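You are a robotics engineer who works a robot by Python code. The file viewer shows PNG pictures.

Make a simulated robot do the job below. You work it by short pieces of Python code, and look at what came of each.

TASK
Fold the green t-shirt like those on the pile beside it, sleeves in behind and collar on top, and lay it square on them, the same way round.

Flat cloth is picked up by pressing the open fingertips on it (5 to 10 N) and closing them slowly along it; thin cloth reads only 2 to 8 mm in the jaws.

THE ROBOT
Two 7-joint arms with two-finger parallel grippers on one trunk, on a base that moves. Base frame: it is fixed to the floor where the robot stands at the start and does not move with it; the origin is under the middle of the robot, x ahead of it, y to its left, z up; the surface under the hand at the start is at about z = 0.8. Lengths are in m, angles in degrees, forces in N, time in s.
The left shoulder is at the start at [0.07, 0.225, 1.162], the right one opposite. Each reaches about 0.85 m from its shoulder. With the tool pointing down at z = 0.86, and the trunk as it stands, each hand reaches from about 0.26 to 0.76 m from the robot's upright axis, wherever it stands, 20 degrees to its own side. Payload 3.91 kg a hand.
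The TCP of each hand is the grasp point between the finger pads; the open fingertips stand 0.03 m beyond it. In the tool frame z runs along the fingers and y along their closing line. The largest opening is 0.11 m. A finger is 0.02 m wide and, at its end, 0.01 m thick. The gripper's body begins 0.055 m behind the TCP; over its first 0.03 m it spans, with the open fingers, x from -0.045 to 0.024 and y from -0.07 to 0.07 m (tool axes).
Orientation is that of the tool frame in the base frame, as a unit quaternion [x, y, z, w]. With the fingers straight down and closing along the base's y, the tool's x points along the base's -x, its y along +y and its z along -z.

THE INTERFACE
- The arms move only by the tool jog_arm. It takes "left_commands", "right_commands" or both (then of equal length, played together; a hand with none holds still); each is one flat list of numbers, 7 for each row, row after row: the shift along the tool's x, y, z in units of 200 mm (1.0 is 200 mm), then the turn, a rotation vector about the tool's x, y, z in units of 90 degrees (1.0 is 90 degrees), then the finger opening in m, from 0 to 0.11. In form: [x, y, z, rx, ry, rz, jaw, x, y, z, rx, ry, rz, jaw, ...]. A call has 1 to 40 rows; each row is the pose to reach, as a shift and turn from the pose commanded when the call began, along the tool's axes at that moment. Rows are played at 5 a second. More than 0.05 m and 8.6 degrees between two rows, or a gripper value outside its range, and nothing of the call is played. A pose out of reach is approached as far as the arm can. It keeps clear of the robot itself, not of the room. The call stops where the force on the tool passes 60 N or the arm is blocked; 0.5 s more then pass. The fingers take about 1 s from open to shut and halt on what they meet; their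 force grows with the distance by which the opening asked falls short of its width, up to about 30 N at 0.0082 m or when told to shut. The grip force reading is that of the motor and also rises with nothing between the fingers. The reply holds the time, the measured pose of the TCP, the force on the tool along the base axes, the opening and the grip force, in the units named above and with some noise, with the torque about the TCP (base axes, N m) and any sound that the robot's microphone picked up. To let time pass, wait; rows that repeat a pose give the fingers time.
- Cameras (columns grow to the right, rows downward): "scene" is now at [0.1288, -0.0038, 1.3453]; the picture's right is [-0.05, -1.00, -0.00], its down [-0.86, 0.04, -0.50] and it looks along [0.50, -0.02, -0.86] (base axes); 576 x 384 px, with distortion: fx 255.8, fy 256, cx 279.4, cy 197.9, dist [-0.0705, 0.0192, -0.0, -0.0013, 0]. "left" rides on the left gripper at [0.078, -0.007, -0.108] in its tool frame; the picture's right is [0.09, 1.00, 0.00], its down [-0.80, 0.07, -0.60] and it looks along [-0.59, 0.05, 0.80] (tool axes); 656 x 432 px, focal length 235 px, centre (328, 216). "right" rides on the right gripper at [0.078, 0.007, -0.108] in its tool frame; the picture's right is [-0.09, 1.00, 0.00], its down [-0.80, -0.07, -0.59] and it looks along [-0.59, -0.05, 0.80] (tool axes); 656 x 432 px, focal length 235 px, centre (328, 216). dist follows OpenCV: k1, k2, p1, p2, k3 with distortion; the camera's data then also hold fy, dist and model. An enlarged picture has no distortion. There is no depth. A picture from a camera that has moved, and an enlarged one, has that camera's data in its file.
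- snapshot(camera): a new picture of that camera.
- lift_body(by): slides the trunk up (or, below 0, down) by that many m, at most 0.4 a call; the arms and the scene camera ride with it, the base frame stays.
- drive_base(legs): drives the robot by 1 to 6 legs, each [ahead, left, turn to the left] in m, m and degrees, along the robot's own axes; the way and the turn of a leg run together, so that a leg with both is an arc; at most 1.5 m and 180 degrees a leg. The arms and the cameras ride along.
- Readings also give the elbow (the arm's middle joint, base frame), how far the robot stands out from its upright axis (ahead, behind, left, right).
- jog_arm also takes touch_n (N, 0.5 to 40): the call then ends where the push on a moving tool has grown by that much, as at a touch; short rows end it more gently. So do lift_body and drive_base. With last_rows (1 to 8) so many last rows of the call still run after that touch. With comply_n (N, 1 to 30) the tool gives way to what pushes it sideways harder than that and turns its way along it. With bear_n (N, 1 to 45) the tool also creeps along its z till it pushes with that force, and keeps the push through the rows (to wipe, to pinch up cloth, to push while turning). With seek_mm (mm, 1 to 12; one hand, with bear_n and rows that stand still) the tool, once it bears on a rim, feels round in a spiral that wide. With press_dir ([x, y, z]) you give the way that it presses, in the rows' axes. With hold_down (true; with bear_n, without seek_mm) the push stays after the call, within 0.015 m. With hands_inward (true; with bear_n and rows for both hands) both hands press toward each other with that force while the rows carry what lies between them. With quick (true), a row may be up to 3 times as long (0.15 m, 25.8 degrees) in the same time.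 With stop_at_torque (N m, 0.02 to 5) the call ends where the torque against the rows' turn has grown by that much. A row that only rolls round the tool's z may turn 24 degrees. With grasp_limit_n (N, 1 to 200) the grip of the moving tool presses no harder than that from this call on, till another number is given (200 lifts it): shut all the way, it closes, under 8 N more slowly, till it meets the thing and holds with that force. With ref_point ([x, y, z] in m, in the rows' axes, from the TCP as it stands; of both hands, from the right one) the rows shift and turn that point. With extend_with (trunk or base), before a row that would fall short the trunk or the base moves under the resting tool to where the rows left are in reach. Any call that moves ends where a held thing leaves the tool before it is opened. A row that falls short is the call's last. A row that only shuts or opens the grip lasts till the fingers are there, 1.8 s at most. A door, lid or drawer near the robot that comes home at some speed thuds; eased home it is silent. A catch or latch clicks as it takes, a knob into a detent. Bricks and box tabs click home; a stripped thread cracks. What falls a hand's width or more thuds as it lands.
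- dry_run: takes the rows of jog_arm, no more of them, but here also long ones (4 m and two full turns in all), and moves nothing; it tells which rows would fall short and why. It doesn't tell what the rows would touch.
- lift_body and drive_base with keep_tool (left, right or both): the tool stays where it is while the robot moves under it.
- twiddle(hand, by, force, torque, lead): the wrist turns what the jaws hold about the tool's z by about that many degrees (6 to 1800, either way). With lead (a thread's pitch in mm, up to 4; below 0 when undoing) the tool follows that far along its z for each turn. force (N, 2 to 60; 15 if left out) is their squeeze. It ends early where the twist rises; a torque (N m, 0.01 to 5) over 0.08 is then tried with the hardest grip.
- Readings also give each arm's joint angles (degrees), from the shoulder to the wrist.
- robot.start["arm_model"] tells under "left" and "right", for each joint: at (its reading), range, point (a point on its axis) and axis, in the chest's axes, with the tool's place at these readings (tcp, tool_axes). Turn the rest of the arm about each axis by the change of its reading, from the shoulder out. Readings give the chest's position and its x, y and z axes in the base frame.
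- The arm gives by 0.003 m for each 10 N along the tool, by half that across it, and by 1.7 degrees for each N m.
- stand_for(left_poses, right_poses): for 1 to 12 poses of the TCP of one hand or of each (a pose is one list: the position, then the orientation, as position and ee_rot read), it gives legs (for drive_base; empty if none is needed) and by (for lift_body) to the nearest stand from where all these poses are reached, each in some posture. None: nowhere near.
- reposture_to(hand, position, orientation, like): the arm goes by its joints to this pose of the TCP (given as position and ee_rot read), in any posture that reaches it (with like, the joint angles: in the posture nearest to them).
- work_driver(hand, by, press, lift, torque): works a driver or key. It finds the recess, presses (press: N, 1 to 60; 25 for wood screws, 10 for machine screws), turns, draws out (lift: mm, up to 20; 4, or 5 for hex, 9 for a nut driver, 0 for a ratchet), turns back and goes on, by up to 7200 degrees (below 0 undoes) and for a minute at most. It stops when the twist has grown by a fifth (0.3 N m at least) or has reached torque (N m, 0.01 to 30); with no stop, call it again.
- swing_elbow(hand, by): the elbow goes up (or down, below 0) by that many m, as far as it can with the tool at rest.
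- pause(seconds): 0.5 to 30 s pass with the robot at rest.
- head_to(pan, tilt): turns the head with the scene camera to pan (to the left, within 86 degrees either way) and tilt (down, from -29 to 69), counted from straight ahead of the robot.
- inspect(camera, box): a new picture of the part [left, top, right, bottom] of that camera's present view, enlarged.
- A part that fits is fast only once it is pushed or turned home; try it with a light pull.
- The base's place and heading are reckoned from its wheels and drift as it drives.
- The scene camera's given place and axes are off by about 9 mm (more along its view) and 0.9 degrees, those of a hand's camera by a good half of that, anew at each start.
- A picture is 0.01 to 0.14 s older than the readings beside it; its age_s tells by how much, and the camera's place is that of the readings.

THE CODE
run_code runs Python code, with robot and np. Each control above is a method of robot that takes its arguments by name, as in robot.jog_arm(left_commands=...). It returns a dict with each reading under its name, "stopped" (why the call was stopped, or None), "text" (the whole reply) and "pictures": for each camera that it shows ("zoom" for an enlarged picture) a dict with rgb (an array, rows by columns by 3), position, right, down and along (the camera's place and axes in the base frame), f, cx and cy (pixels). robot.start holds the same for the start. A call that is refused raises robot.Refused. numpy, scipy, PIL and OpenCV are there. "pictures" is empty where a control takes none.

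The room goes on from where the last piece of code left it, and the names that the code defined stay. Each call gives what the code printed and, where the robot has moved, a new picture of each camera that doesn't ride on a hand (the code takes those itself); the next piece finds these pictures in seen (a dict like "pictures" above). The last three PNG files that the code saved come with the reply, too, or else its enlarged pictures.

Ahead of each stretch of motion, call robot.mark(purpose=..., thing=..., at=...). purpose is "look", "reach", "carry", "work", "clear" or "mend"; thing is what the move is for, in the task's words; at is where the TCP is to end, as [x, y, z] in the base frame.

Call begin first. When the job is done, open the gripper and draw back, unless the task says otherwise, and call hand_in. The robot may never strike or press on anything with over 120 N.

Request:
begin()

```text
The code runs in /workdir/runs/start0.
t: 0.0
left_position: [0.4811, 0.1746, 1.088]
left_ee_rot: [0.0, 1.0, 0.0, -0.001]
left_ft_force: [0.0, 0.0, 0.0]
left_ft_torque: [0.0, 0.0, 0.0]
left_finger_gap: 0.1099
left_grasp_force: 0.1
left_joint angles: [144.0, 28.9, -129.0, 99.8, -75.3, 43.2, 150.3]
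left_elbow: [0.239, 0.357, 1.373]
right_position: [0.4607, -0.2432, 1.114]
right_ee_rot: [0.0, 1.0, 0.0, 0.0]
right_ft_force: [0.0, 0.0, 0.0]
right_ft_torque: [0.0, 0.0, 0.0]
right_finger_gap: 0.1099
right_grasp_force: 0.1
right_joint angles: [-27.5, 143.4, 44.6, 102.3, -80.9, 44.7, 139.4]
right_elbow: [0.198, -0.3931, 1.376]
trunk travel left (down, up): [-0.657, 0.283]
robot x, y, heading: [-0.0025, -0.0019, -0.1]
stands out: [0.53, 0.26, 0.43, 0.47]
chest position: [0.0045, -0.0003, 1.1618]
chest axes: [[1.0, 0.0, -0.0039], [0.0, 1.0, 0.0003], [0.0039, -0.0003, 1.0]]
head pan, tilt: [-2.6, 59.5]
at 0 s; pictures: scene
```

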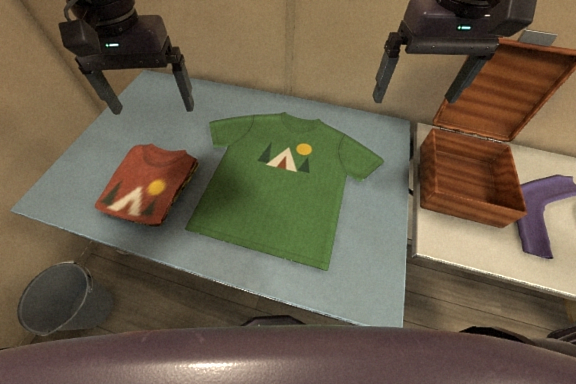

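```python
from PIL import Image
import cv2
print(robot.start.keys())
for k,v in robot.start['pictures'].items():
    print(k,{a:(b if a!='rgb' else b.shape) for a,b in v.items()})
def sv(p,name,s=1):
    im=Image.fromarray(np.asarray(p['rgb']).astype(np.uint8))
    if s!=1: im=im.resize((int(im.width*s),int(im.height*s)),Image.LANCZOS)
    im.save(name)
z1=robot.inspect(camera='scene',box=[80,125,215,240])
print(z1['text'])
print({a:(b if a!='rgb' else b.shape) for a,b in z1['pictures']['zoom'].items()})
z2=robot.inspect(camera='scene',box=[170,95,400,285])
sv(z1['pictures']['zoom'],'z1.png');sv(z2['pictures']['zoom'],'z2.png')
print(robot.start['arm_model'])
```

```text
dict_keys(['stopped', 'text', 't', 'left_position', 'left_ee_rot', 'left_ft_force', 'left_ft_torque', 'left_finger_gap', 'left_grasp_force', 'left_joint angles', 'left_elbow', 'right_position', 'right_ee_rot', 'right_ft_force', 'right_ft_torque', 'right_finger_gap', 'right_grasp_force', 'right_joint angles', 'right_elbow', 'trunk travel left (down, up)', 'robot x, y, heading', 'stands out', 'chest position', 'chest axes', 'head pan, tilt', 'pictures', 'arm_model'])
scene {'position': array([ 0.1288, -0.0038,  1.3453]), 'right': array([-4.610e-02, -9.989e-01, -1.000e-04]), 'down': array([-0.863 ,  0.0399, -0.5037]), 'along': array([ 0.5032, -0.0231, -0.8639]), 'f': 255.8, 'cx': 279.4, 'cy': 197.9, 'fy': 256.0, 'dist': array([-0.0705,  0.0192, -0.    , -0.0013,  0.    ]), 'model': 'radial', 'age_s': 0.037, 'rgb': (384, 576, 3)}
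right {'position': array([ 0.3841, -0.2362,  1.2229]), 'right': array([0.0889, 0.9961, 0.0012]), 'down': array([ 0.8013, -0.0722,  0.5938]), 'along': array([ 0.5916, -0.0518, -0.8046]), 'f': 235.1, 'cx': 328.0, 'cy': 216.0, 'age_s': 0.027, 'rgb': (432, 656, 3)}
left {'position': array([0.4034, 0.1682, 1.1964]), 'right': array([-0.0872,  0.9961,  0.0021]), 'down': array([0.8017, 0.0691, 0.5937]), 'along': array([ 0.5913,  0.0534, -0.8047]), 'f': 235.1, 'cx': 328.0, 'cy': 216.0, 'age_s': 0.052, 'rgb': (432, 656, 3)}
3.21 times; it has an f, cx and cy of its own
{'position': array([ 0.1288, -0.0038,  1.3453]), 'right': array([-4.610e-02, -9.989e-01, -1.000e-04]), 'down': array([-0.863 ,  0.0399, -0.5037]), 'along': array([ 0.5032, -0.0231, -0.8639]), 'f': 821.3, 'cx': 724.5, 'cy': 243.6, 'age_s': 0.037, 'rgb': (384, 576, 3)}
{'left': {'at': [144.04, 28.93, -128.96, 99.76, -75.26, 43.25, 150.27], 'range': [[-66.0, 170.0], [-23.0, 147.0], [-147.0, 147.0], [2.0, 144.0], [-84.0, 84.0], [-115.0, 115.0], [-172.0, 172.0]], 'point': [[0.0655, 0.1553, 0.0004], [0.0655, 0.2253, 0.0004], [0.1115, 0.2689, 0.0643], [0.2335, 0.3569, 0.2122], [0.4264, 0.1496, 0.1743], [0.4714, 0.1752, 0.12], [0.4718, 0.1752, 0.065]], 'axis': [[0.0, -1.0, 0.0003], [-0.8117, 0.0002, 0.5841], [-0.5112, -0.484, -0.7102], [0.4534, 0.5502, -0.7013], [-0.6276, -0.3617, -0.6895], [-0.4967, 0.8679, -0.0032], [-0.0067, -0.0002, 1.0]], 'slides': [False, False, False, False, False, False, False], 'tcp': [0.4727, 0.1752, -0.07], 'tool_axes': [[-1.0, -0.0009, -0.0067], [-0.0009, 1.0, 0.0002], [0.0067, 0.0002, -1.0]]}, 'right': {'at': [-27.49, 143.4, 44.63, 102.32, -80.91, 44.68, 139.43], 'range': [[-66.0, 170.0], [-23.0, 147.0], [-147.0, 147.0], [2.0, 144.0], [-84.0, 84.0], [-115.0, 115.0], [-172.0, 172.0]], 'point': [[0.0655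, -0.1547, 0.0005], [0.0655, -0.2247, 0.0005], [0.0986, -0.2783, 0.0648], [0.1923, -0.3922, 0.2156], [0.4102, -0.2081, 0.1991], [0.4507, -0.2424, 0.1461], [0.4511, -0.2425, 0.0911]], 'axis': [[0.0, -1.0, 0.0003], [-0.8889, 0.0001, 0.4582], [0.3678, -0.596, 0.7138], [-0.43, 0.5715, 0.6989], [0.5353, -0.4619, 0.7072], [0.6499, 0.76, 0.0044], [0.0072, -0.0003, -1.0]], 'slides': [False, False, False, False, False, False, False], 'tcp': [0.4521, -0.2425, -0.0439], 'tool_axes': [[-1.0, -0.0005, -0.0072], [-0.0005, 1.0, -0.0003], [0.0072, -0.0003, -1.0]]}}
at 0 s; pictures: z1.png, z2.png
```

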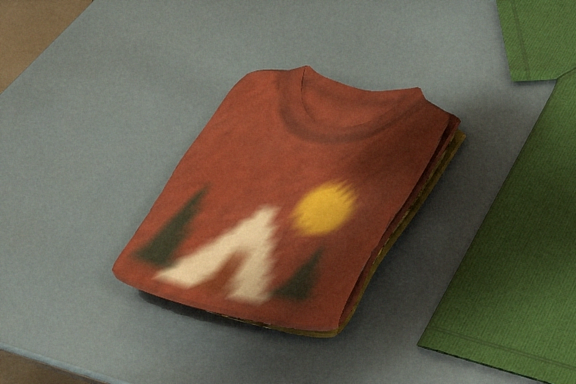

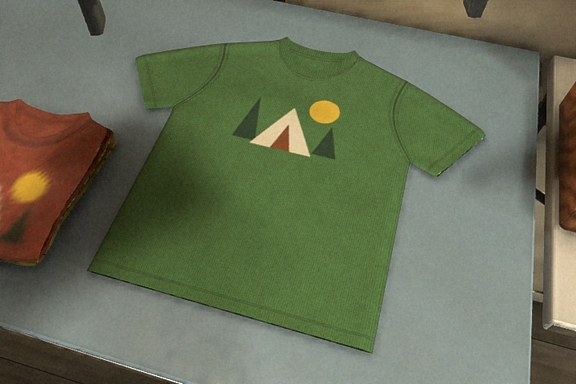

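```python
L0=robot.snapshot(camera='left')['pictures']['left'];R0=robot.snapshot(camera='right')['pictures']['right']
S0=robot.snapshot(camera='scene')['pictures']['scene']
for p in (L0,R0,S0): print({a:(b if a!='rgb' else b.shape) for a,b in p.items()})
sv(L0,'l0.png',2);sv(R0,'r0.png',2);sv(S0,'s0.png',2.5)
```

```text
{'position': array([0.4034, 0.1682, 1.1964]), 'right': array([-0.0872,  0.9961,  0.0021]), 'down': array([0.8017, 0.0691, 0.5937]), 'along': array([ 0.5913,  0.0534, -0.8047]), 'f': 235.1, 'cx': 328.0, 'cy': 216.0, 'age_s': 0.052, 'rgb': (432, 656, 3)}
{'position': array([ 0.3841, -0.2362,  1.2229]), 'right': array([0.0889, 0.9961, 0.0012]), 'down': array([ 0.8013, -0.0722,  0.5938]), 'along': array([ 0.5916, -0.0518, -0.8046]), 'f': 235.1, 'cx': 328.0, 'cy': 216.0, 'age_s': 0.027, 'rgb': (432, 656, 3)}
{'position': array([ 0.1288, -0.0038,  1.3453]), 'right': array([-4.610e-02, -9.989e-01, -1.000e-04]), 'down': array([-0.863 ,  0.0399, -0.5037]), 'along': array([ 0.5032, -0.0231, -0.8639]), 'f': 255.8, 'cx': 279.4, 'cy': 197.9, 'fy': 256.0, 'dist': array([-0.0705,  0.0192, -0.    , -0.0013,  0.    ]), 'model': 'radial', 'age_s': 0.037, 'rgb': (384, 576, 3)}
at 0 s; pictures: l0.png, r0.png, s0.png
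```

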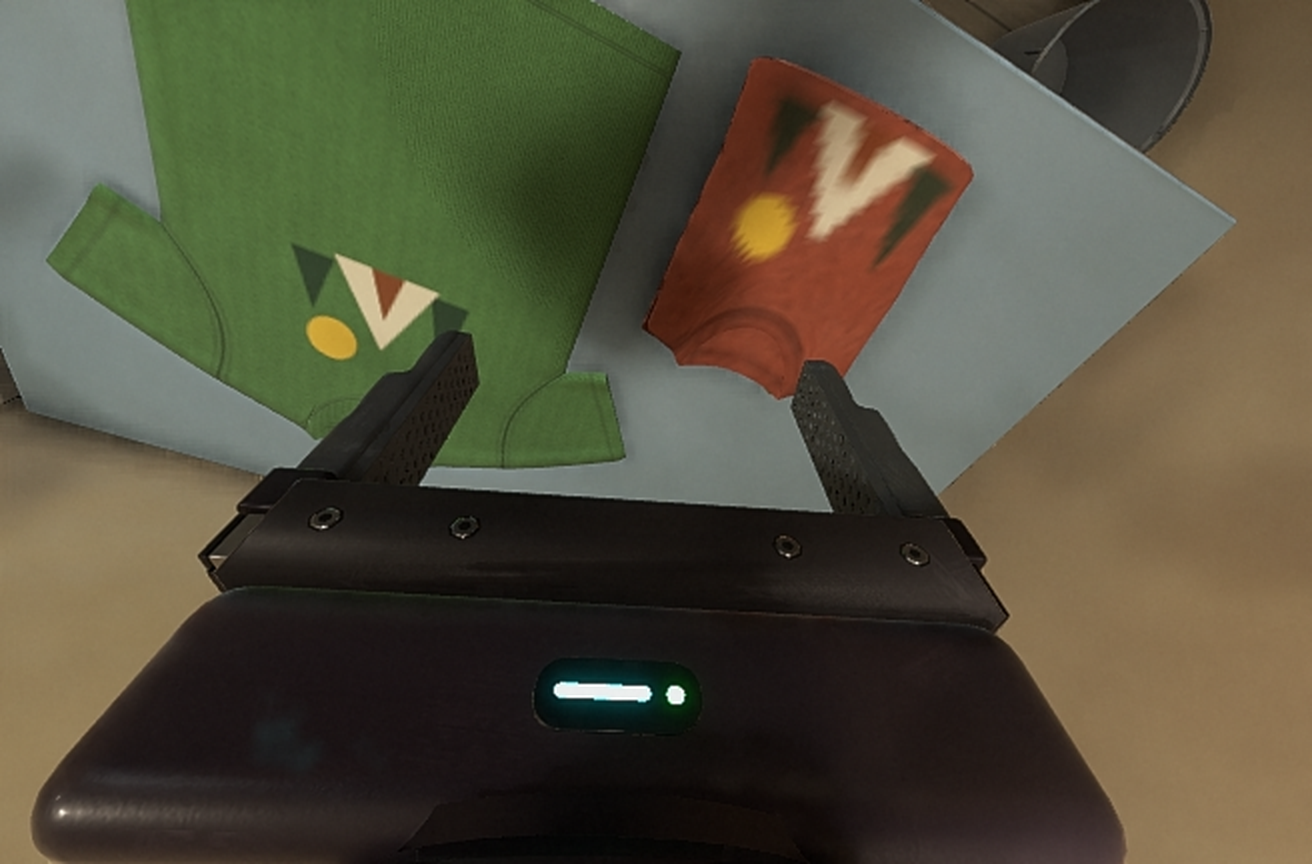

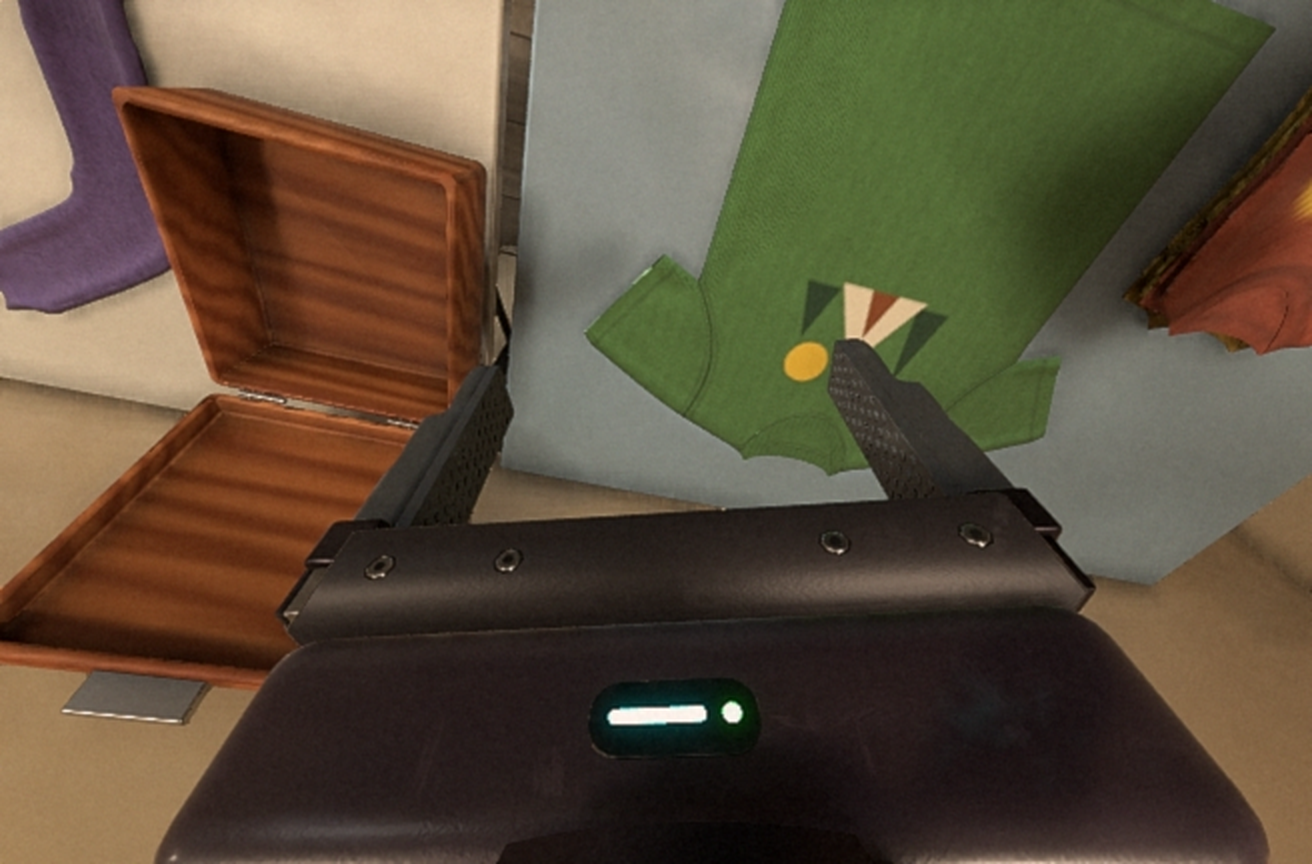

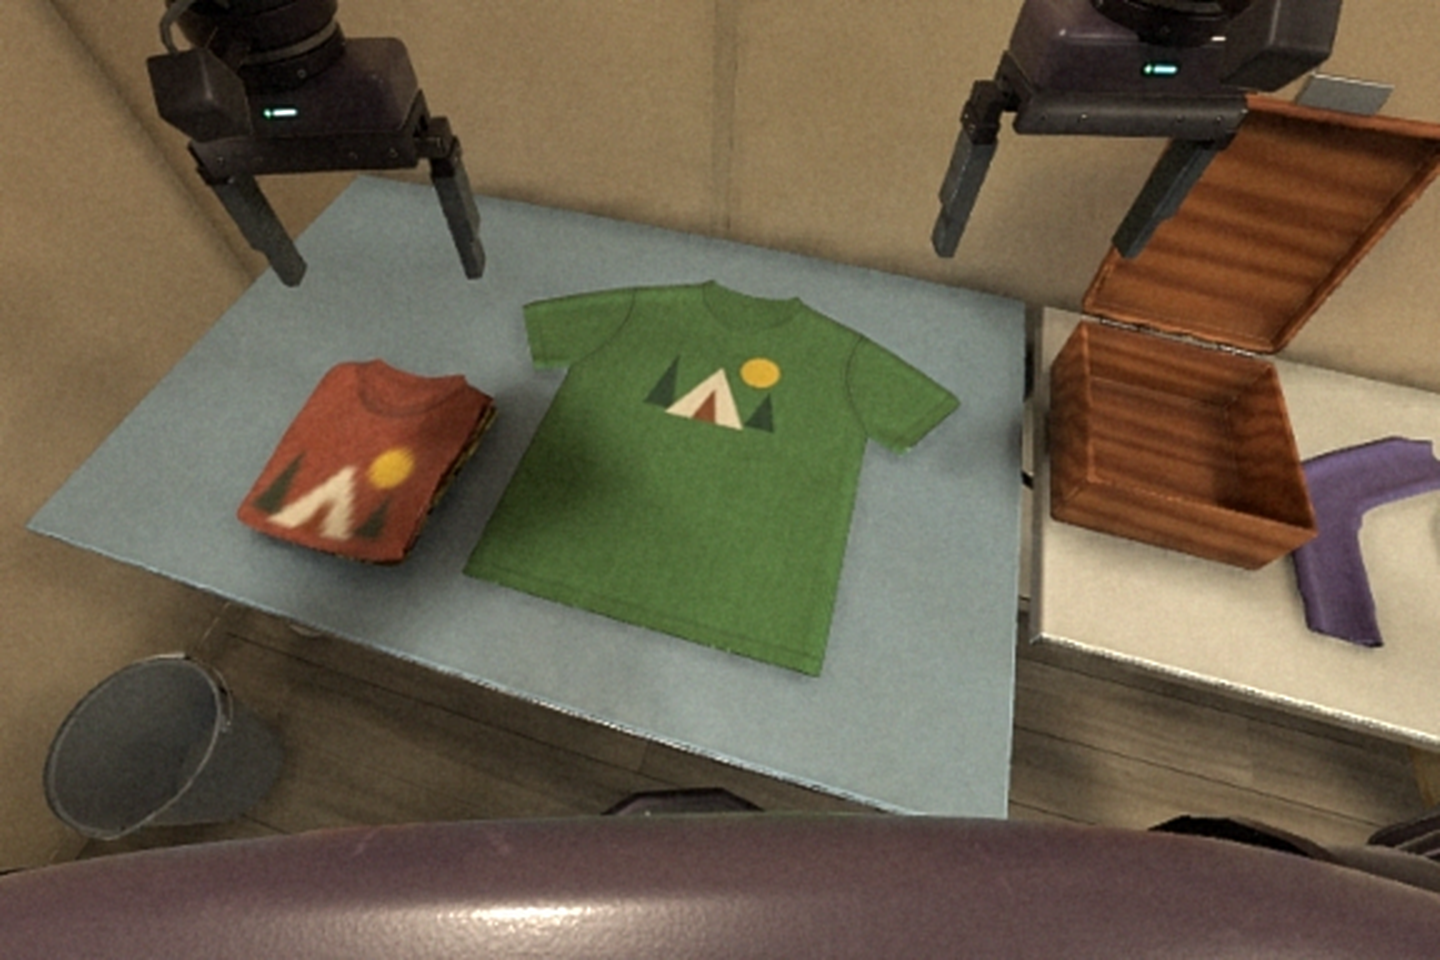

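```python
def ray(p,u,v):
    f=p['f'];fy=p.get('fy',f)
    if 'dist' in p and p['dist'] is not None:
        K=np.array([[f,0,p['cx']],[0,fy,p['cy']],[0,0,1.]])
        x,y=cv2.undistortPoints(np.array([[[u,v]]],float),K,np.array(p['dist'],float))[0,0]
    else: x,y=(u-p['cx'])/f,(v-p['cy'])/fy
    d=x*np.array(p['right'])+y*np.array(p['down'])+np.array(p['along'])
    return np.array(p['position'],float),d/np.linalg.norm(d)
def onz(p,u,v,z):
    o,d=ray(p,u,v);return o+d*(z-o[2])/d[2]
def proj(p,P):
    P=np.asarray(P,float);q=P-np.array(p['position'])
    zz=q@np.array(p['along']);x=q@np.array(p['right'])/zz;y=q@np.array(p['down'])/zz
    if 'dist' in p and p['dist'] is not None:
        k1,k2,p1,p2,k3=p['dist'];r2=x*x+y*y;s=1+k1*r2+k2*r2*r2+k3*r2**3
        x,y=x*s+2*p1*x*y+p2*(r2+2*x*x),y*s+p1*(r2+2*y*y)+2*p2*x*y
    return np.stack([x*p['f']+p['cx'],y*p.get('fy',p['f'])+p['cy']],-1)
def tri(obs):
    A=np.zeros((3,3));b=np.zeros(3);rs=[ray(*o) for o in obs]
    for o,d in rs:
        M=np.eye(3)-np.outer(d,d);A+=M;b+=M@o
    X=np.linalg.solve(A,b)
    return X,[round(float(np.linalg.norm(np.cross(X-o,d))),4) for o,d in rs]
def ortho(p,z,xr=(0.15,0.9),yr=(-0.35,0.7),s=1200,name=None,grid=0.05):
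    H=int((xr[1]-xr[0])*s);W=int((yr[1]-yr[0])*s)
    vv,uu=np.mgrid[:H,:W]
    P=np.stack([xr[1]-vv/s,yr[1]-uu/s,np.full(vv.shape,z)],-1)
    m=proj(p,P).astype(np.float32)
    im=cv2.remap(np.asarray(p['rgb']).astype(np.uint8),m[...,0],m[...,1],cv2.INTER_CUBIC)
    if grid:
        ov=im.copy()
        for x in np.arange(np.ceil(xr[0]/grid)*grid,xr[1],grid):
            r=int(round((xr[1]-x)*s));cv2.line(ov,(0,r),(W,r),(255,255,255),1);cv2.putText(im,'%.2f'%x,(2,r-2),0,0.4,(255,255,0),1);cv2.putText(ov,'%.2f'%x,(2,r-2),0,0.4,(255,255,0),1)
        for y in np.arange(np.ceil(yr[0]/grid)*grid,yr[1],grid):
            c=int(round((yr[1]-y)*s));cv2.line(ov,(c,0),(c,H),(255,255,255),1);cv2.putText(im,'%.2f'%y,(c+2,12),0,0.4,(255,255,0),1);cv2.putText(ov,'%.2f'%y,(c+2,12),0,0.4,(255,255,0),1)
        im=cv2.addWeighted(im,0.75,ov,0.25,0)
    if name: Image.fromarray(im).save(name)
    return im
def h(u,v,s): return ((u+0.5)/s-0.5,(v+0.5)/s-0.5)
pts={'hemL':[(S0,*h(464,572,2.5)),(L0,*h(681,52,2)),(R0,*h(1275,29,2))],
'sun':[(S0,*h(760,373,2.5)),(L0,*h(331,338,2)),(R0,*h(806,361,2))],
'slvRtop':[(S0,*h(959,402,2.5)),(L0,*h(47,261,2)),(R0,*h(585,334,2))],
'slvRbot':[(S0,*h(902,453,2.5)),(L0,*h(100,184,2)),(R0,*h(665,254,2))],
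'slvLtop':[(S0,*h(524,305,2.5)),(L0,*h(625,457,2)),(R0,*h(1046,436,2))],
'slvLbot':[(S0,*h(534,367,2.5)),(L0,*h(607,373,2)),(R0,*h(1061,358,2))],
'tentL':[(S0,*h(666,411,2.5)),(L0,*h(439,293,2)),(R0,*h(926,303,2))],
'tentR':[(S0,*h(743,429,2.5)),(L0,*h(335,254,2)),(R0,*h(844,282,2))],
'redsun':[(S0,*h(391,468,2.5)),(L0,*h(765,227,2))],
'redcollarR':[(S0,*h(463,374,2.5)),(L0,*h(679,364,2)),(R0,*h(1171,332,2))],
'redcollarL':[(S0,*h(380,359,2.5)),(L0,*h(779,399,2)),(R0,*h(1260,353,2))],
'redtenttip':[(S0,*h(348,466,2.5)),(L0,*h(816,240,2))],
'tabNL':[(S0,*h(26,526,2.5)),(L0,*h(1236,221,2))],
'tabFR':[(S0,*h(1025,302,2.5)),(L0,*h(25,409,2)),(R0,*h(501,466,2))],
'tabFL':[(S0,*h(359,177,2.5)),(R0,*h(1157,583,2))],
}
for k,o in pts.items():
    X,e=tri(o);print(k,X.round(4),e, (tri(o[1:])[0].round(4) if len(o)==3 else ''))
ortho(S0,0.8,name='o1.png');ortho(L0,0.8,name='o2.png');ortho(R0,0.8,name='o3.png')
```

```text
hemL [0.3836 0.1943 0.7957] [0.0136, 0.0107, 0.0073] [0.3877 0.183  0.8066]
sun [ 0.613  -0.1031  0.7985] [0.0117, 0.0067, 0.0071] [ 0.6138 -0.1076  0.805 ]
slvRtop [ 0.5655 -0.3203  0.7945] [0.0095, 0.0049, 0.0074] [ 0.5663 -0.3211  0.8013]
slvRbot [ 0.4984 -0.2383  0.7969] [0.0086, 0.0054, 0.005] [ 0.4998 -0.2387  0.8044]
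slvLtop [0.7301 0.1713 0.801 ] [0.0121, 0.008, 0.0069] [0.7285 0.1633 0.8078]
slvLbot [0.6306 0.1496 0.7991] [0.0126, 0.0088, 0.0082] [0.6301 0.1412 0.8059]
tentL [0.5628 0.0027 0.7978] [0.0119, 0.0076, 0.0068] [ 0.5637 -0.0033  0.804 ]
tentR [ 0.5365 -0.0769  0.7971] [0.0109, 0.0068, 0.0063] [ 0.5377 -0.0811  0.804 ]
redsun [0.4702 0.2619 0.844 ] [0.0117, 0.0117] 
redcollarR [0.5998 0.2162 0.8248] [0.0133, 0.01, 0.0059] [0.5988 0.2055 0.8318]
redcollarL [0.633  0.317  0.8181] [0.0127, 0.0106, 0.0058] [0.6294 0.3026 0.8285]
redtenttip [0.4758 0.3033 0.8417] [0.0136, 0.0136] 
tabNL [0.4519 0.6763 0.7763] [0.0111, 0.0111] 
tabFR [ 0.7267 -0.4511  0.79  ] [0.0094, 0.0033, 0.0072] [ 0.7275 -0.4518  0.7952]
tabFL [1.0683 0.4824 0.7693] [0.0071, 0.0071]
at 0 s; pictures: o1.png, o2.png, o3.png
```

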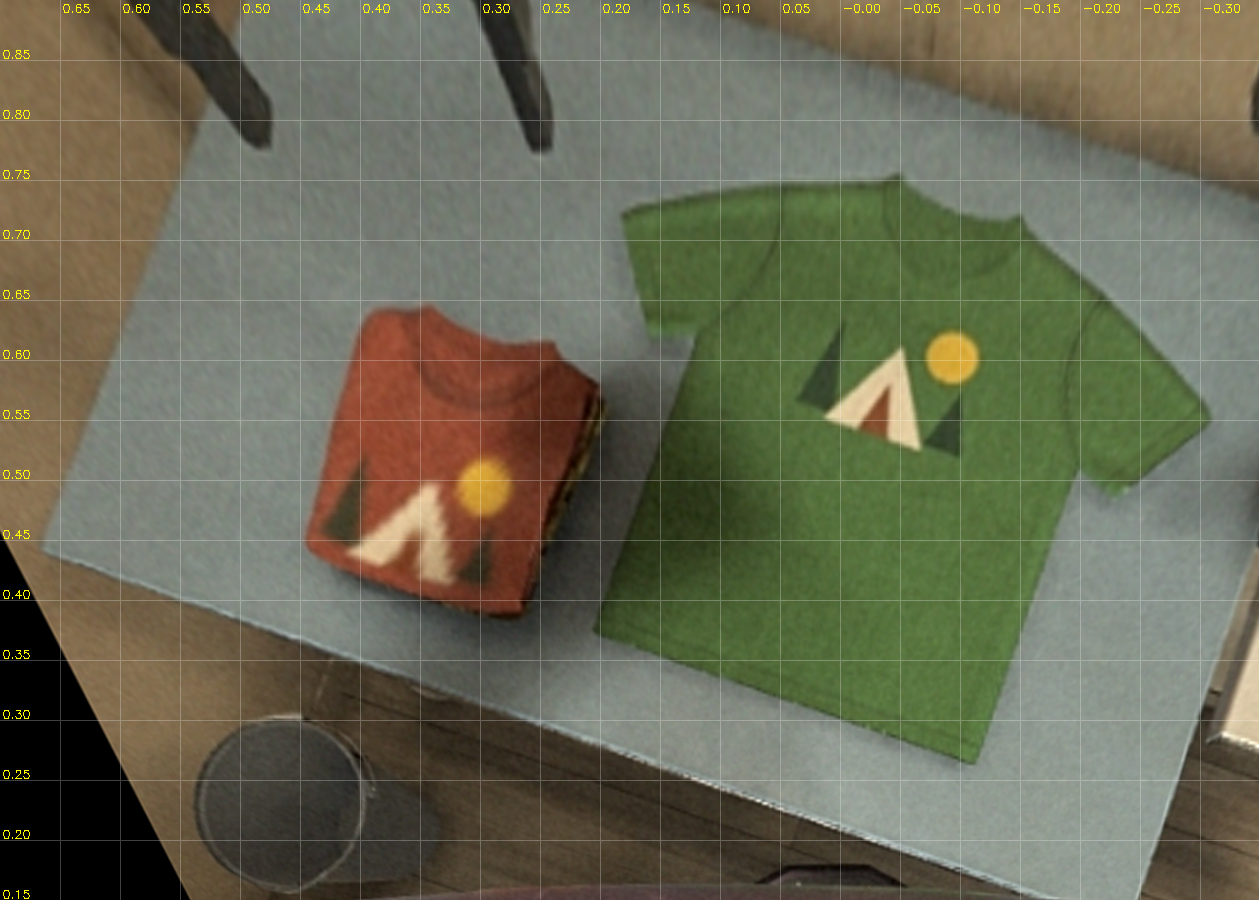

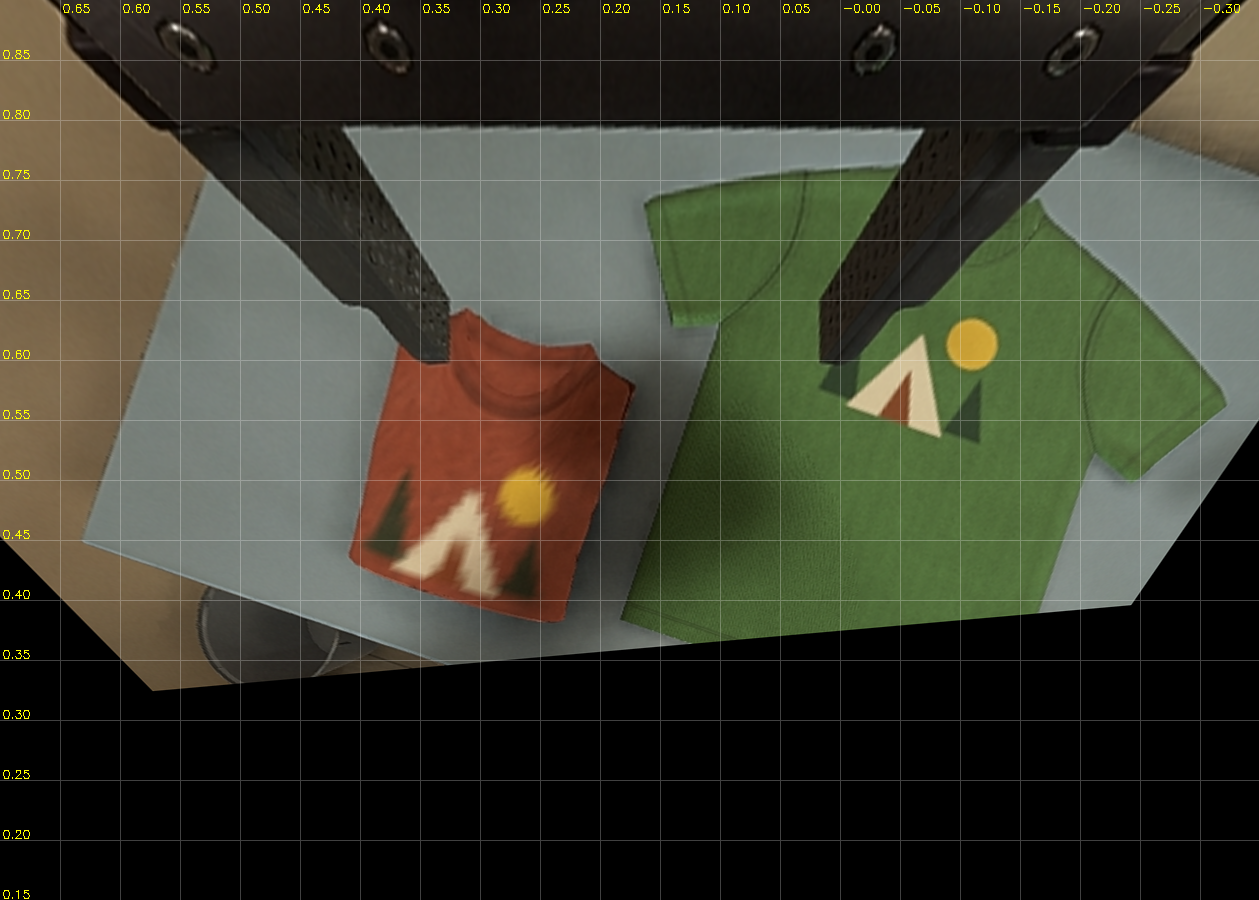

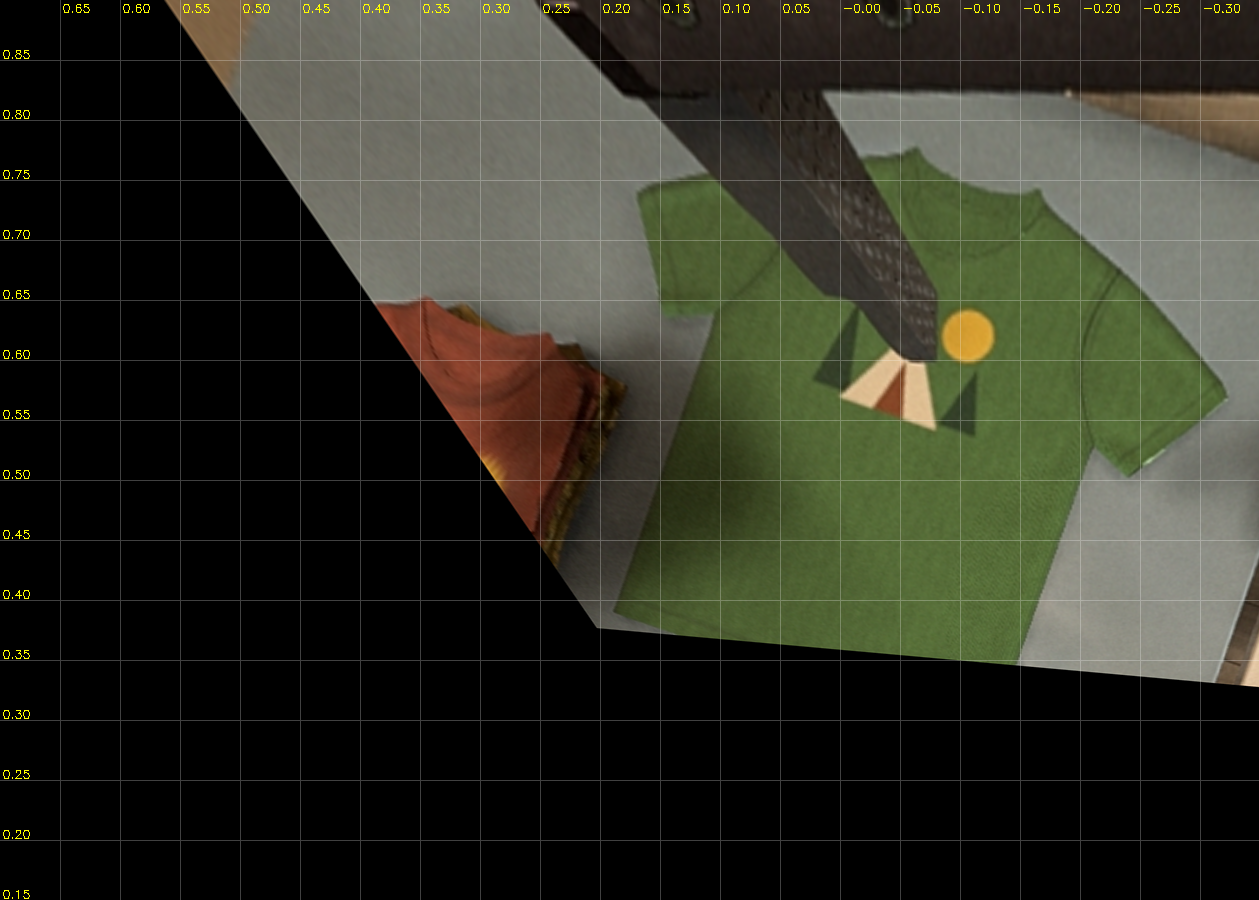

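```python
a=robot.inspect(camera='scene',box=[250,100,346,164])['pictures']['zoom']
b=robot.inspect(camera='scene',box=[120,170,216,234])['pictures']['zoom']
c=robot.inspect(camera='scene',box=[150,135,246,199])['pictures']['zoom']
d=robot.inspect(camera='scene',box=[310,135,406,199])['pictures']['zoom']
e=robot.inspect(camera='right',box=[546,60,656,190])['pictures']['zoom']
f_=robot.inspect(camera='right',box=[280,110,390,190])['pictures']['zoom']
g=robot.inspect(camera='right',box=[350,185,460,255])['pictures']['zoom']
h_=robot.inspect(camera='left',box=[300,10,500,210])['pictures']['zoom']
def mont(ps,name,cols=2):
    ims=[np.asarray(p['rgb'] if isinstance(p,dict) else p).astype(np.uint8) for p in ps]
    H=max(i.shape[0] for i in ims);W=max(i.shape[1] for i in ims)
    rows=(len(ims)+cols-1)//cols
    M=np.zeros((H*rows,W*cols,3),np.uint8)
    for k,i in enumerate(ims): M[(k//cols)*H:(k//cols)*H+i.shape[0],(k%cols)*W:(k%cols)*W+i.shape[1]]=i
    Image.fromarray(M).save(name)
def bright(p,g=0.7): return (255*(np.asarray(p['rgb'] if isinstance(p,dict) else p)/255.)**g).astype(np.uint8)
mont([bright(x) for x in (a,b,c,d)],'m1.png');mont([bright(x) for x in (e,f_,g,h_)],'m2.png')
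```

```text
at 0 s; pictures: m1.png, m2.png
```

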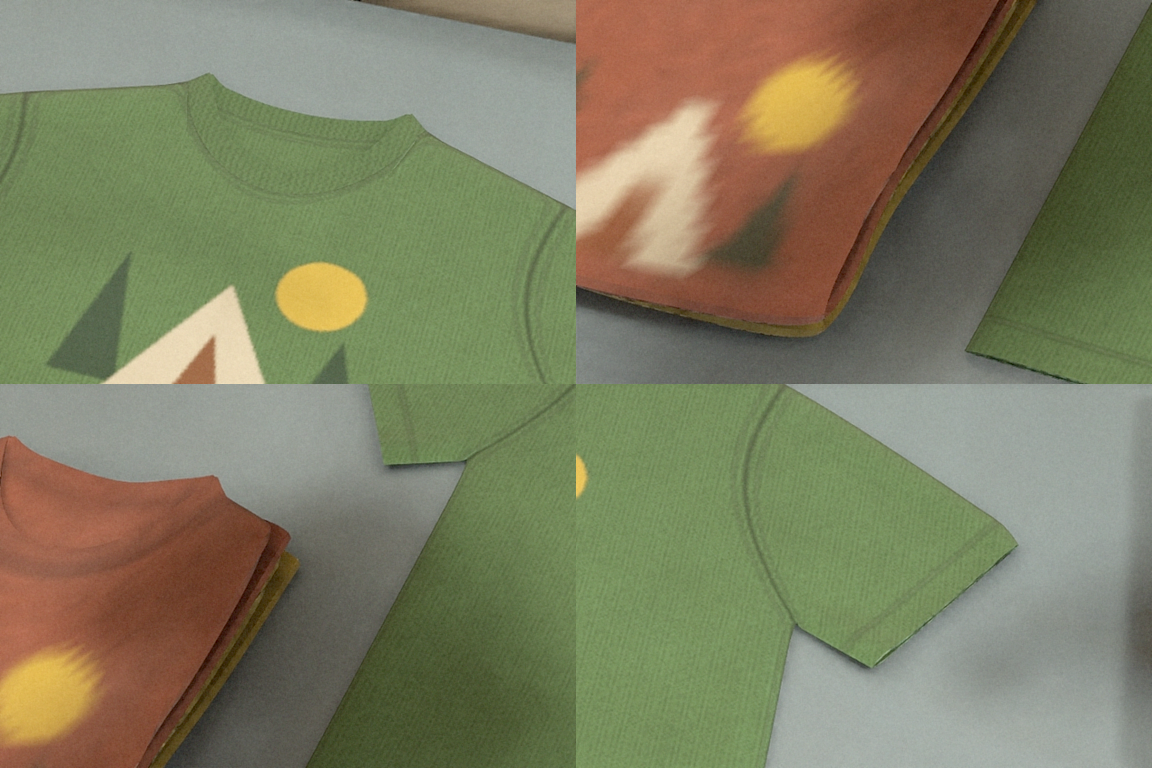

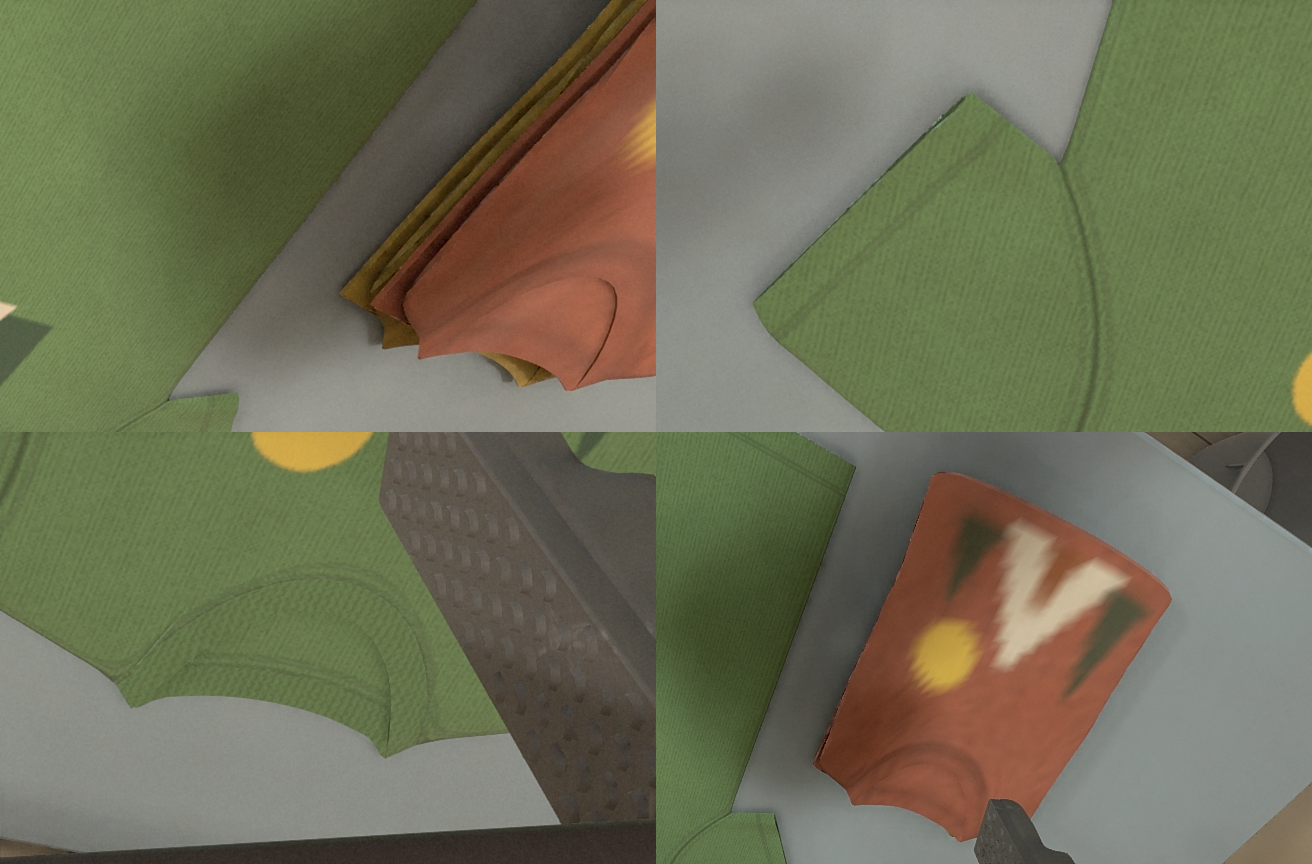

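```python
from scipy.spatial.transform import Rotation as Rot, Slerp
from scipy.optimize import least_squares
def adj(p,d):
    # d: shift (camera axes) 3, rotvec (camera axes) 3
    Rm=np.stack([p['right'],p['down'],p['along']],1).astype(float)
    U,_,Vt=np.linalg.svd(Rm);Rm=U@Vt
    q=dict(p);q['position']=np.array(p['position'])+Rm@d[:3]
    R2=Rm@Rot.from_rotvec(d[3:]).as_matrix()
    q['right'],q['down'],q['along']=R2[:,0],R2[:,1],R2[:,2];return q
zf1=robot.inspect(camera='scene',box=[95,70,215,130])['pictures']['zoom']
zf2=robot.inspect(camera='scene',box=[355,60,475,120])['pictures']['zoom']
st=robot.start
def tips(pos,quat,gap):
    Rm=Rot.from_quat(quat).as_matrix()
    return [np.array(pos)+Rm@np.array([x,s*(gap/2+y),0.03]) for s in(-1,1) for x in(-0.01,0.01) for y in (0,0.01)]
def draw(p,Ps,s=2,col=(255,0,0)):
    im=cv2.resize(bright(p),None,fx=s,fy=s,interpolation=cv2.INTER_CUBIC)
    for P in Ps:
        u,v=proj(p,P);cv2.circle(im,(int(round((u+.5)*s-.5)),int(round((v+.5)*s-.5))),2,col,-1)
    return im
TL=tips(st['left_position'],st['left_ee_rot'],0.11);TR=tips(st['right_position'],st['right_ee_rot'],0.11)
mont([draw(zf1,TL),draw(zf2,TR)],'m1.png',cols=1)
mont([draw(L0,TL)[250:520,350:950],draw(R0,TR)[250:520,400:1000]],'m2.png',cols=1)
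print(zf1['rgb'].shape,zf1['f'])
```

```text
(384, 576, 3) 1154.3
at 0 s; pictures: m1.png, m2.png
```

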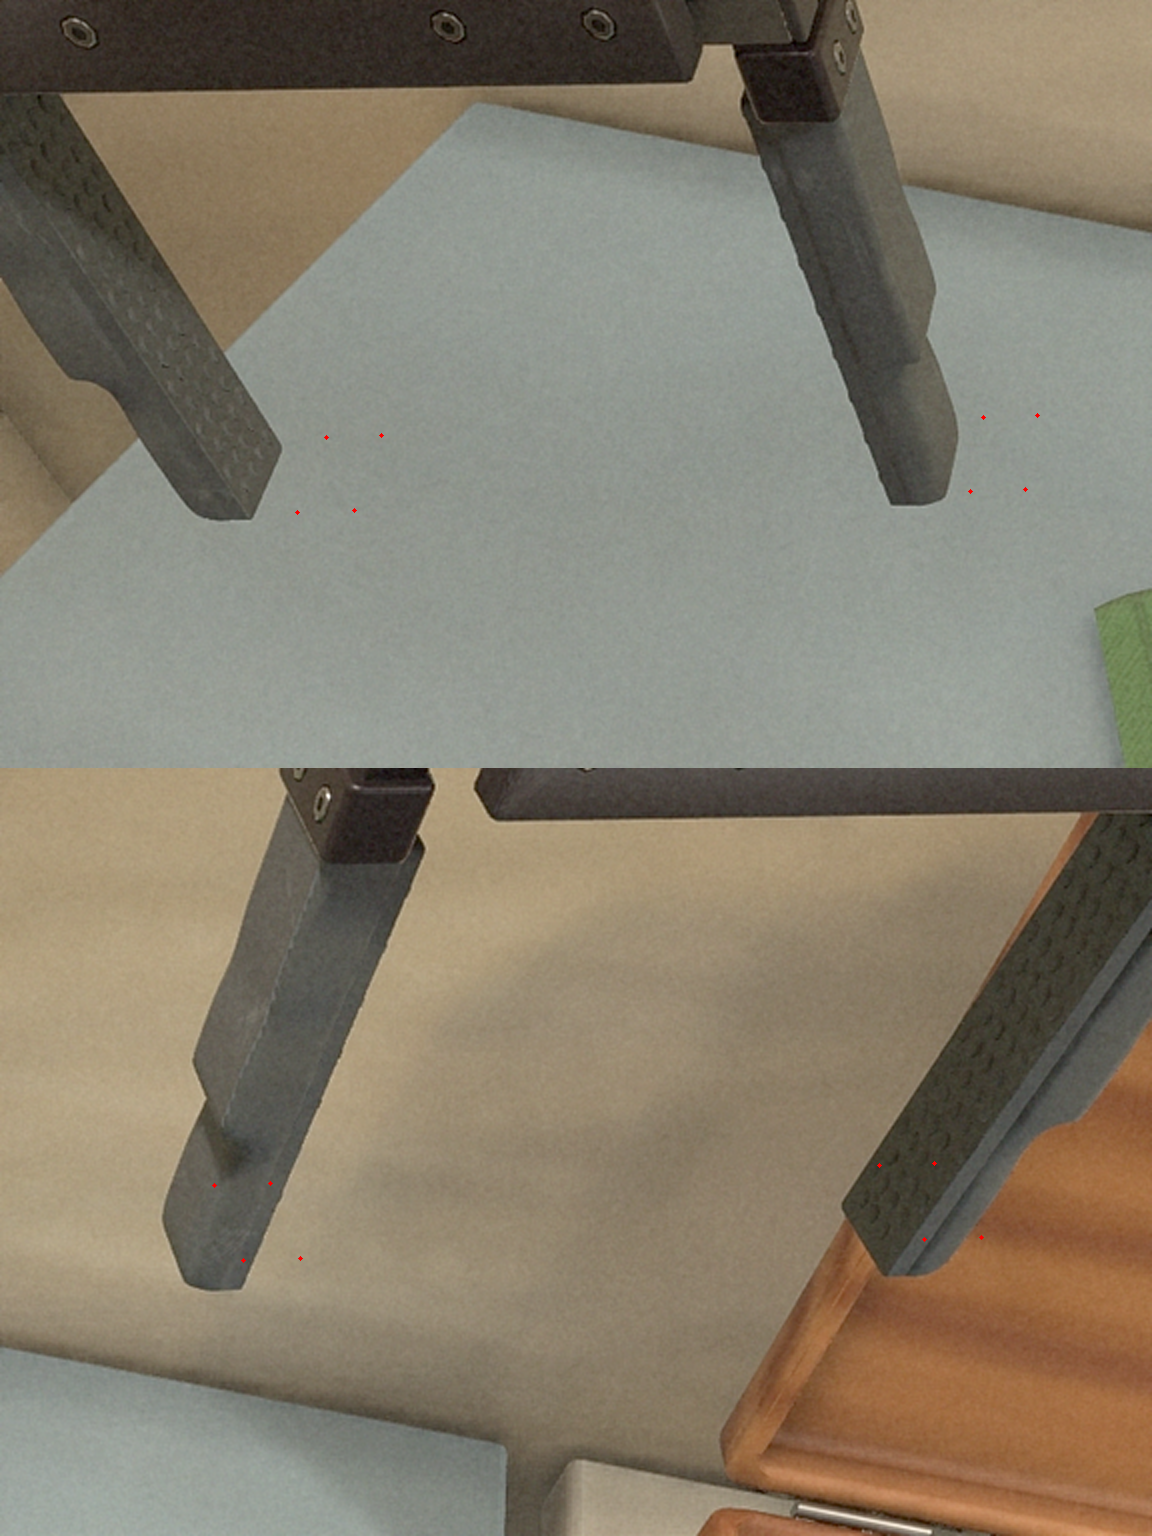

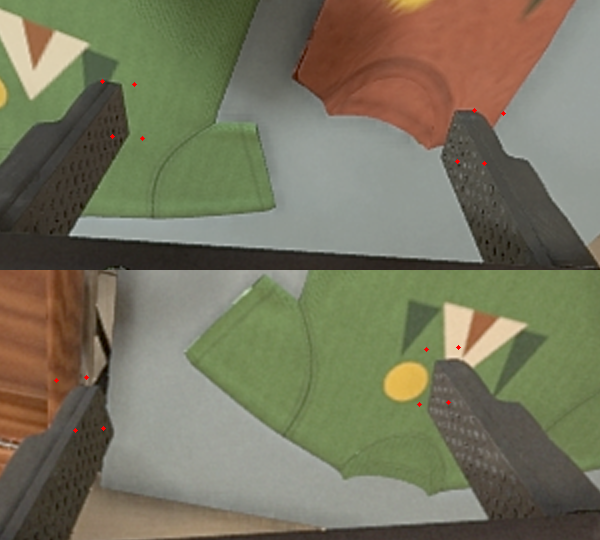

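```python
def tp(pos,quat,x,s,gap=0.11): return np.array(pos)+Rot.from_quat(quat).apply([x,s*gap/2,0.03])
lp,lq,rp,rq=st['left_position'],st['left_ee_rot'],st['right_position'],st['right_ee_rot']
known=[('s',zf1,h(251,519,2),tp(lp,lq,.01,1)),('s',zf1,h(282,449,2),tp(lp,lq,-.01,1)),('s',zf1,h(891,504,2),tp(lp,lq,.01,-1)),
('s',zf2,h(242,521,2),tp(rp,rq,.01,1)),('s',zf2,h(888,507,2),tp(rp,rq,.01,-1)),('s',zf2,h(842,437,2),tp(rp,rq,-.01,-1)),
('l',L0,h(471,334,2),tp(lp,lq,.01,-1)),('l',L0,h(479,383,2),tp(lp,lq,-.01,-1)),('l',L0,h(806,361,2),tp(lp,lq,.01,1)),('l',L0,h(792,404,2),tp(lp,lq,-.01,1)),
('r',R0,h(499,365,2),tp(rp,rq,.01,-1)),('r',R0,h(513,413,2),tp(rp,rq,-.01,-1)),('r',R0,h(836,341,2),tp(rp,rq,.01,1)),('r',R0,h(829,385,2),tp(rp,rq,-.01,1))]
names=list(pts.keys());X0=np.array([tri(pts[k])[0] for k in names])
def cn(p): return 's' if p is S0 else 'l' if p is L0 else 'r'
def res(x):
    D={'s':x[:6],'l':x[6:12],'r':x[12:18]};z0=x[18];X=x[19:].reshape(-1,3);r=[]
    for c,k in (('s',1),('l',.55),('r',.55)):
        r+=list(D[c][:3]/(np.array([.005,.005,.008])*k))+list(D[c][3:]/(np.radians(.6)*k))
    for c,p,uv,P in known:
        sig=p['f']*0.0008/np.linalg.norm(P-p['position'])
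        r+=list((proj(adj(p,D[c]),P)-uv)/sig)
    for i,k in enumerate(names):
        for p,u,v in pts[k]: r+=list((proj(adj(p,D[cn(p)]),X[i])-[u,v])/0.6)
        if k.startswith('tab'): r.append((X[i,2]-z0)/0.001)
        elif not k.startswith('red'): r.append((X[i,2]-z0-0.004)/0.0015)
    return np.array(r)
sol=least_squares(res,np.r_[np.zeros(18),0.8,X0.ravel()],loss='soft_l1')
x=sol.x;CAL={'scene':x[:6],'left':x[6:12],'right':x[12:18]}
for k,v in CAL.items(): print(k,(v[:3]*1000).round(1),np.degrees(v[3:]).round(2))
print('z0',x[18],'rms',np.sqrt(np.mean(res(x)**2)))
for k,P in zip(names,x[19:].reshape(-1,3)): print(k,P.round(4))
print(res(x).round(1))
```

```text
scene [ 8.8 -2.7 10.4] [ 0.66  0.48 -0.37]
left [ 5.7  0.9 -2.2] [-0.09 -0.25 -0.05]
right [-3.8 -0.6 -1.1] [ 0.45  0.09 -0.14]
z0 0.7954793570363782 rms 0.7402280451148495
hemL [0.3843 0.1874 0.7989]
sun [ 0.6141 -0.1088  0.7997]
slvRtop [ 0.565  -0.3242  0.7995]
slvRbot [ 0.4986 -0.2426  0.8003]
slvLtop [0.7314 0.1669 0.8005]
slvLbot [0.6313 0.1444 0.7996]
tentL [ 0.5635 -0.0028  0.799 ]
tentR [ 0.537  -0.0822  0.7991]
redsun [0.4787 0.2591 0.8342]
redcollarR [0.5996 0.2102 0.826 ]
redcollarL [0.6301 0.3085 0.8227]
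redtenttip [0.4848 0.3    0.8317]
tabNL [0.4502 0.6415 0.7955]
tabFR [ 0.7263 -0.454   0.7952]
tabFL [1.0251 0.4404 0.7955]
[ 1.8 -0.5  1.3  1.1  0.8 -0.6  2.1  0.3 -0.5 -0.3 -0.8 -0.2 -1.4 -0.2
 -0.3  1.4  0.3 -0.4  0.1  0.5  0.3 -1.2 -1.1  0.7  2.9  0.  -0.5  0.2
 -0.3 -1.3 -0.  -1.   0.3  1.   0.3 -1.2 -0.4  1.9 -0.3 -0.8  0.5  0.2
 -0.1 -1.9 -0.6  2.4 -0.3 -0.  -0.5  0.8  0.1 -0.7 -0.4  0.6 -0.4  0.4
 -0.5  0.   0.2  0.2  0.6  0.4 -0.1  1.3  0.3 -0.9  0.  -1.1  0.8  0.1
 -0.4 -0.5  0.9  0.5 -0.8 -0.   0.2 -0.5 -0.8  0.2  0.7 -0.1  0.2 -0.1
  1.3 -0.1 -0.9  0.   0.4  0.3 -0.2  0.   0.5  0.3 -0.3 -0.2  0.  -0.2
 -0.3  0.1  0.4 -0.2  0.3 -0.2  0.2 -0.1  0.6  0.7  0.1 -0.3  0.2  0.9
 -0.3  0.1 -0.2 -0.2  0.   0.3  2.5 -0.4  0.8 -0.2 -0.   0.1 -0.   0.
  0.  -0.2  0.1 -0.3 -0.2  0.3  0.5 -0.3 -0.3 -1.2 -0.2 -0.9  0. ]
at 0 s; pictures: none, as the robot has not moved
```

```python
def cal(p,c): return adj(p,CAL[c])
TH=np.radians(-19.0)
U=np.array([np.cos(TH),np.sin(TH),0]);V=np.array([-np.sin(TH),np.cos(TH),0]);Z=np.array([0,0,1.])
def W(u,v,z): return u*U+v*V+z*Z
def UV(P): P=np.asarray(P);return np.array([P@U,P@V,P[2]])
def top(p,z,ur=(0.18,0.82),vr=(-0.22,0.62),s=1500,name=None,grid=0.05,marks=(),g=0.8):
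    H=int((ur[1]-ur[0])*s);Wd=int((vr[1]-vr[0])*s)
    a,b=np.mgrid[:H,:Wd]
    P=(ur[1]-a/s)[...,None]*U+(vr[1]-b/s)[...,None]*V+z*Z
    m=proj(p,P).astype(np.float32)
    m[((P-p['position'])@p['along'])<0.01]=-10
    im=cv2.remap(bright(p,g),m[...,0],m[...,1],cv2.INTER_CUBIC)
    if grid:
        ov=im.copy()
        for x in np.arange(np.ceil(ur[0]/grid)*grid,ur[1],grid):
            r=int(round((ur[1]-x)*s));cv2.line(ov,(0,r),(Wd,r),(255,255,255),1)
            for q in(im,ov): cv2.putText(q,'%.2f'%x,(2,r-2),0,0.45,(255,255,0),1)
        for y in np.arange(np.ceil(vr[0]/grid)*grid,vr[1],grid):
            c=int(round((vr[1]-y)*s));cv2.line(ov,(c,0),(c,H),(255,255,255),1)
            for q in(im,ov): cv2.putText(q,'%.2f'%y,(c+2,12),0,0.45,(255,255,0),1)
        im=cv2.addWeighted(im,0.7,ov,0.3,0)
    for mu,mv in marks: cv2.circle(im,(int(round((vr[1]-mv)*s)),int(round((ur[1]-mu)*s))),3,(255,0,255),-1)
    if name: Image.fromarray(im).save(name)
    return im
Zs=robot.inspect(camera='scene',box=[80,85,400,298])['pictures']['zoom']
top(cal(Zs,'scene'),0.7995,name='o1.png')
A=top(cal(L0,'left'),0.83,ur=(0.25,0.56),vr=(0.3,0.58),s=2200)
B=top(cal(z1['pictures']['zoom'],'scene'),0.83,ur=(0.25,0.56),vr=(0.3,0.58),s=2200)
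mont([A,B],'o2.png')
for k,P in zip(names,x[19:].reshape(-1,3)): print(k,UV(P).round(4))
```

```text
hemL [0.3024 0.3023 0.7989]
sun [0.6161 0.0971 0.7997]
slvRtop [ 0.6397 -0.1226  0.7995]
slvRbot [ 0.5505 -0.067   0.8003]
slvLtop [0.6372 0.396  0.8005]
slvLbot [0.5499 0.3421 0.7996]
tentL [0.5337 0.1808 0.799 ]
tentR [0.5345 0.0971 0.7991]
redsun [0.3682 0.4008 0.8342]
redcollarR [0.4985 0.394  0.826 ]
redcollarL [0.4953 0.4968 0.8227]
redtenttip [0.3607 0.4415 0.8317]
tabNL [0.2168 0.7531 0.7955]
tabFR [ 0.8345 -0.1929  0.7952]
tabFL [0.8258 0.7502 0.7955]
at 0 s; pictures: o1.png, o2.png
```

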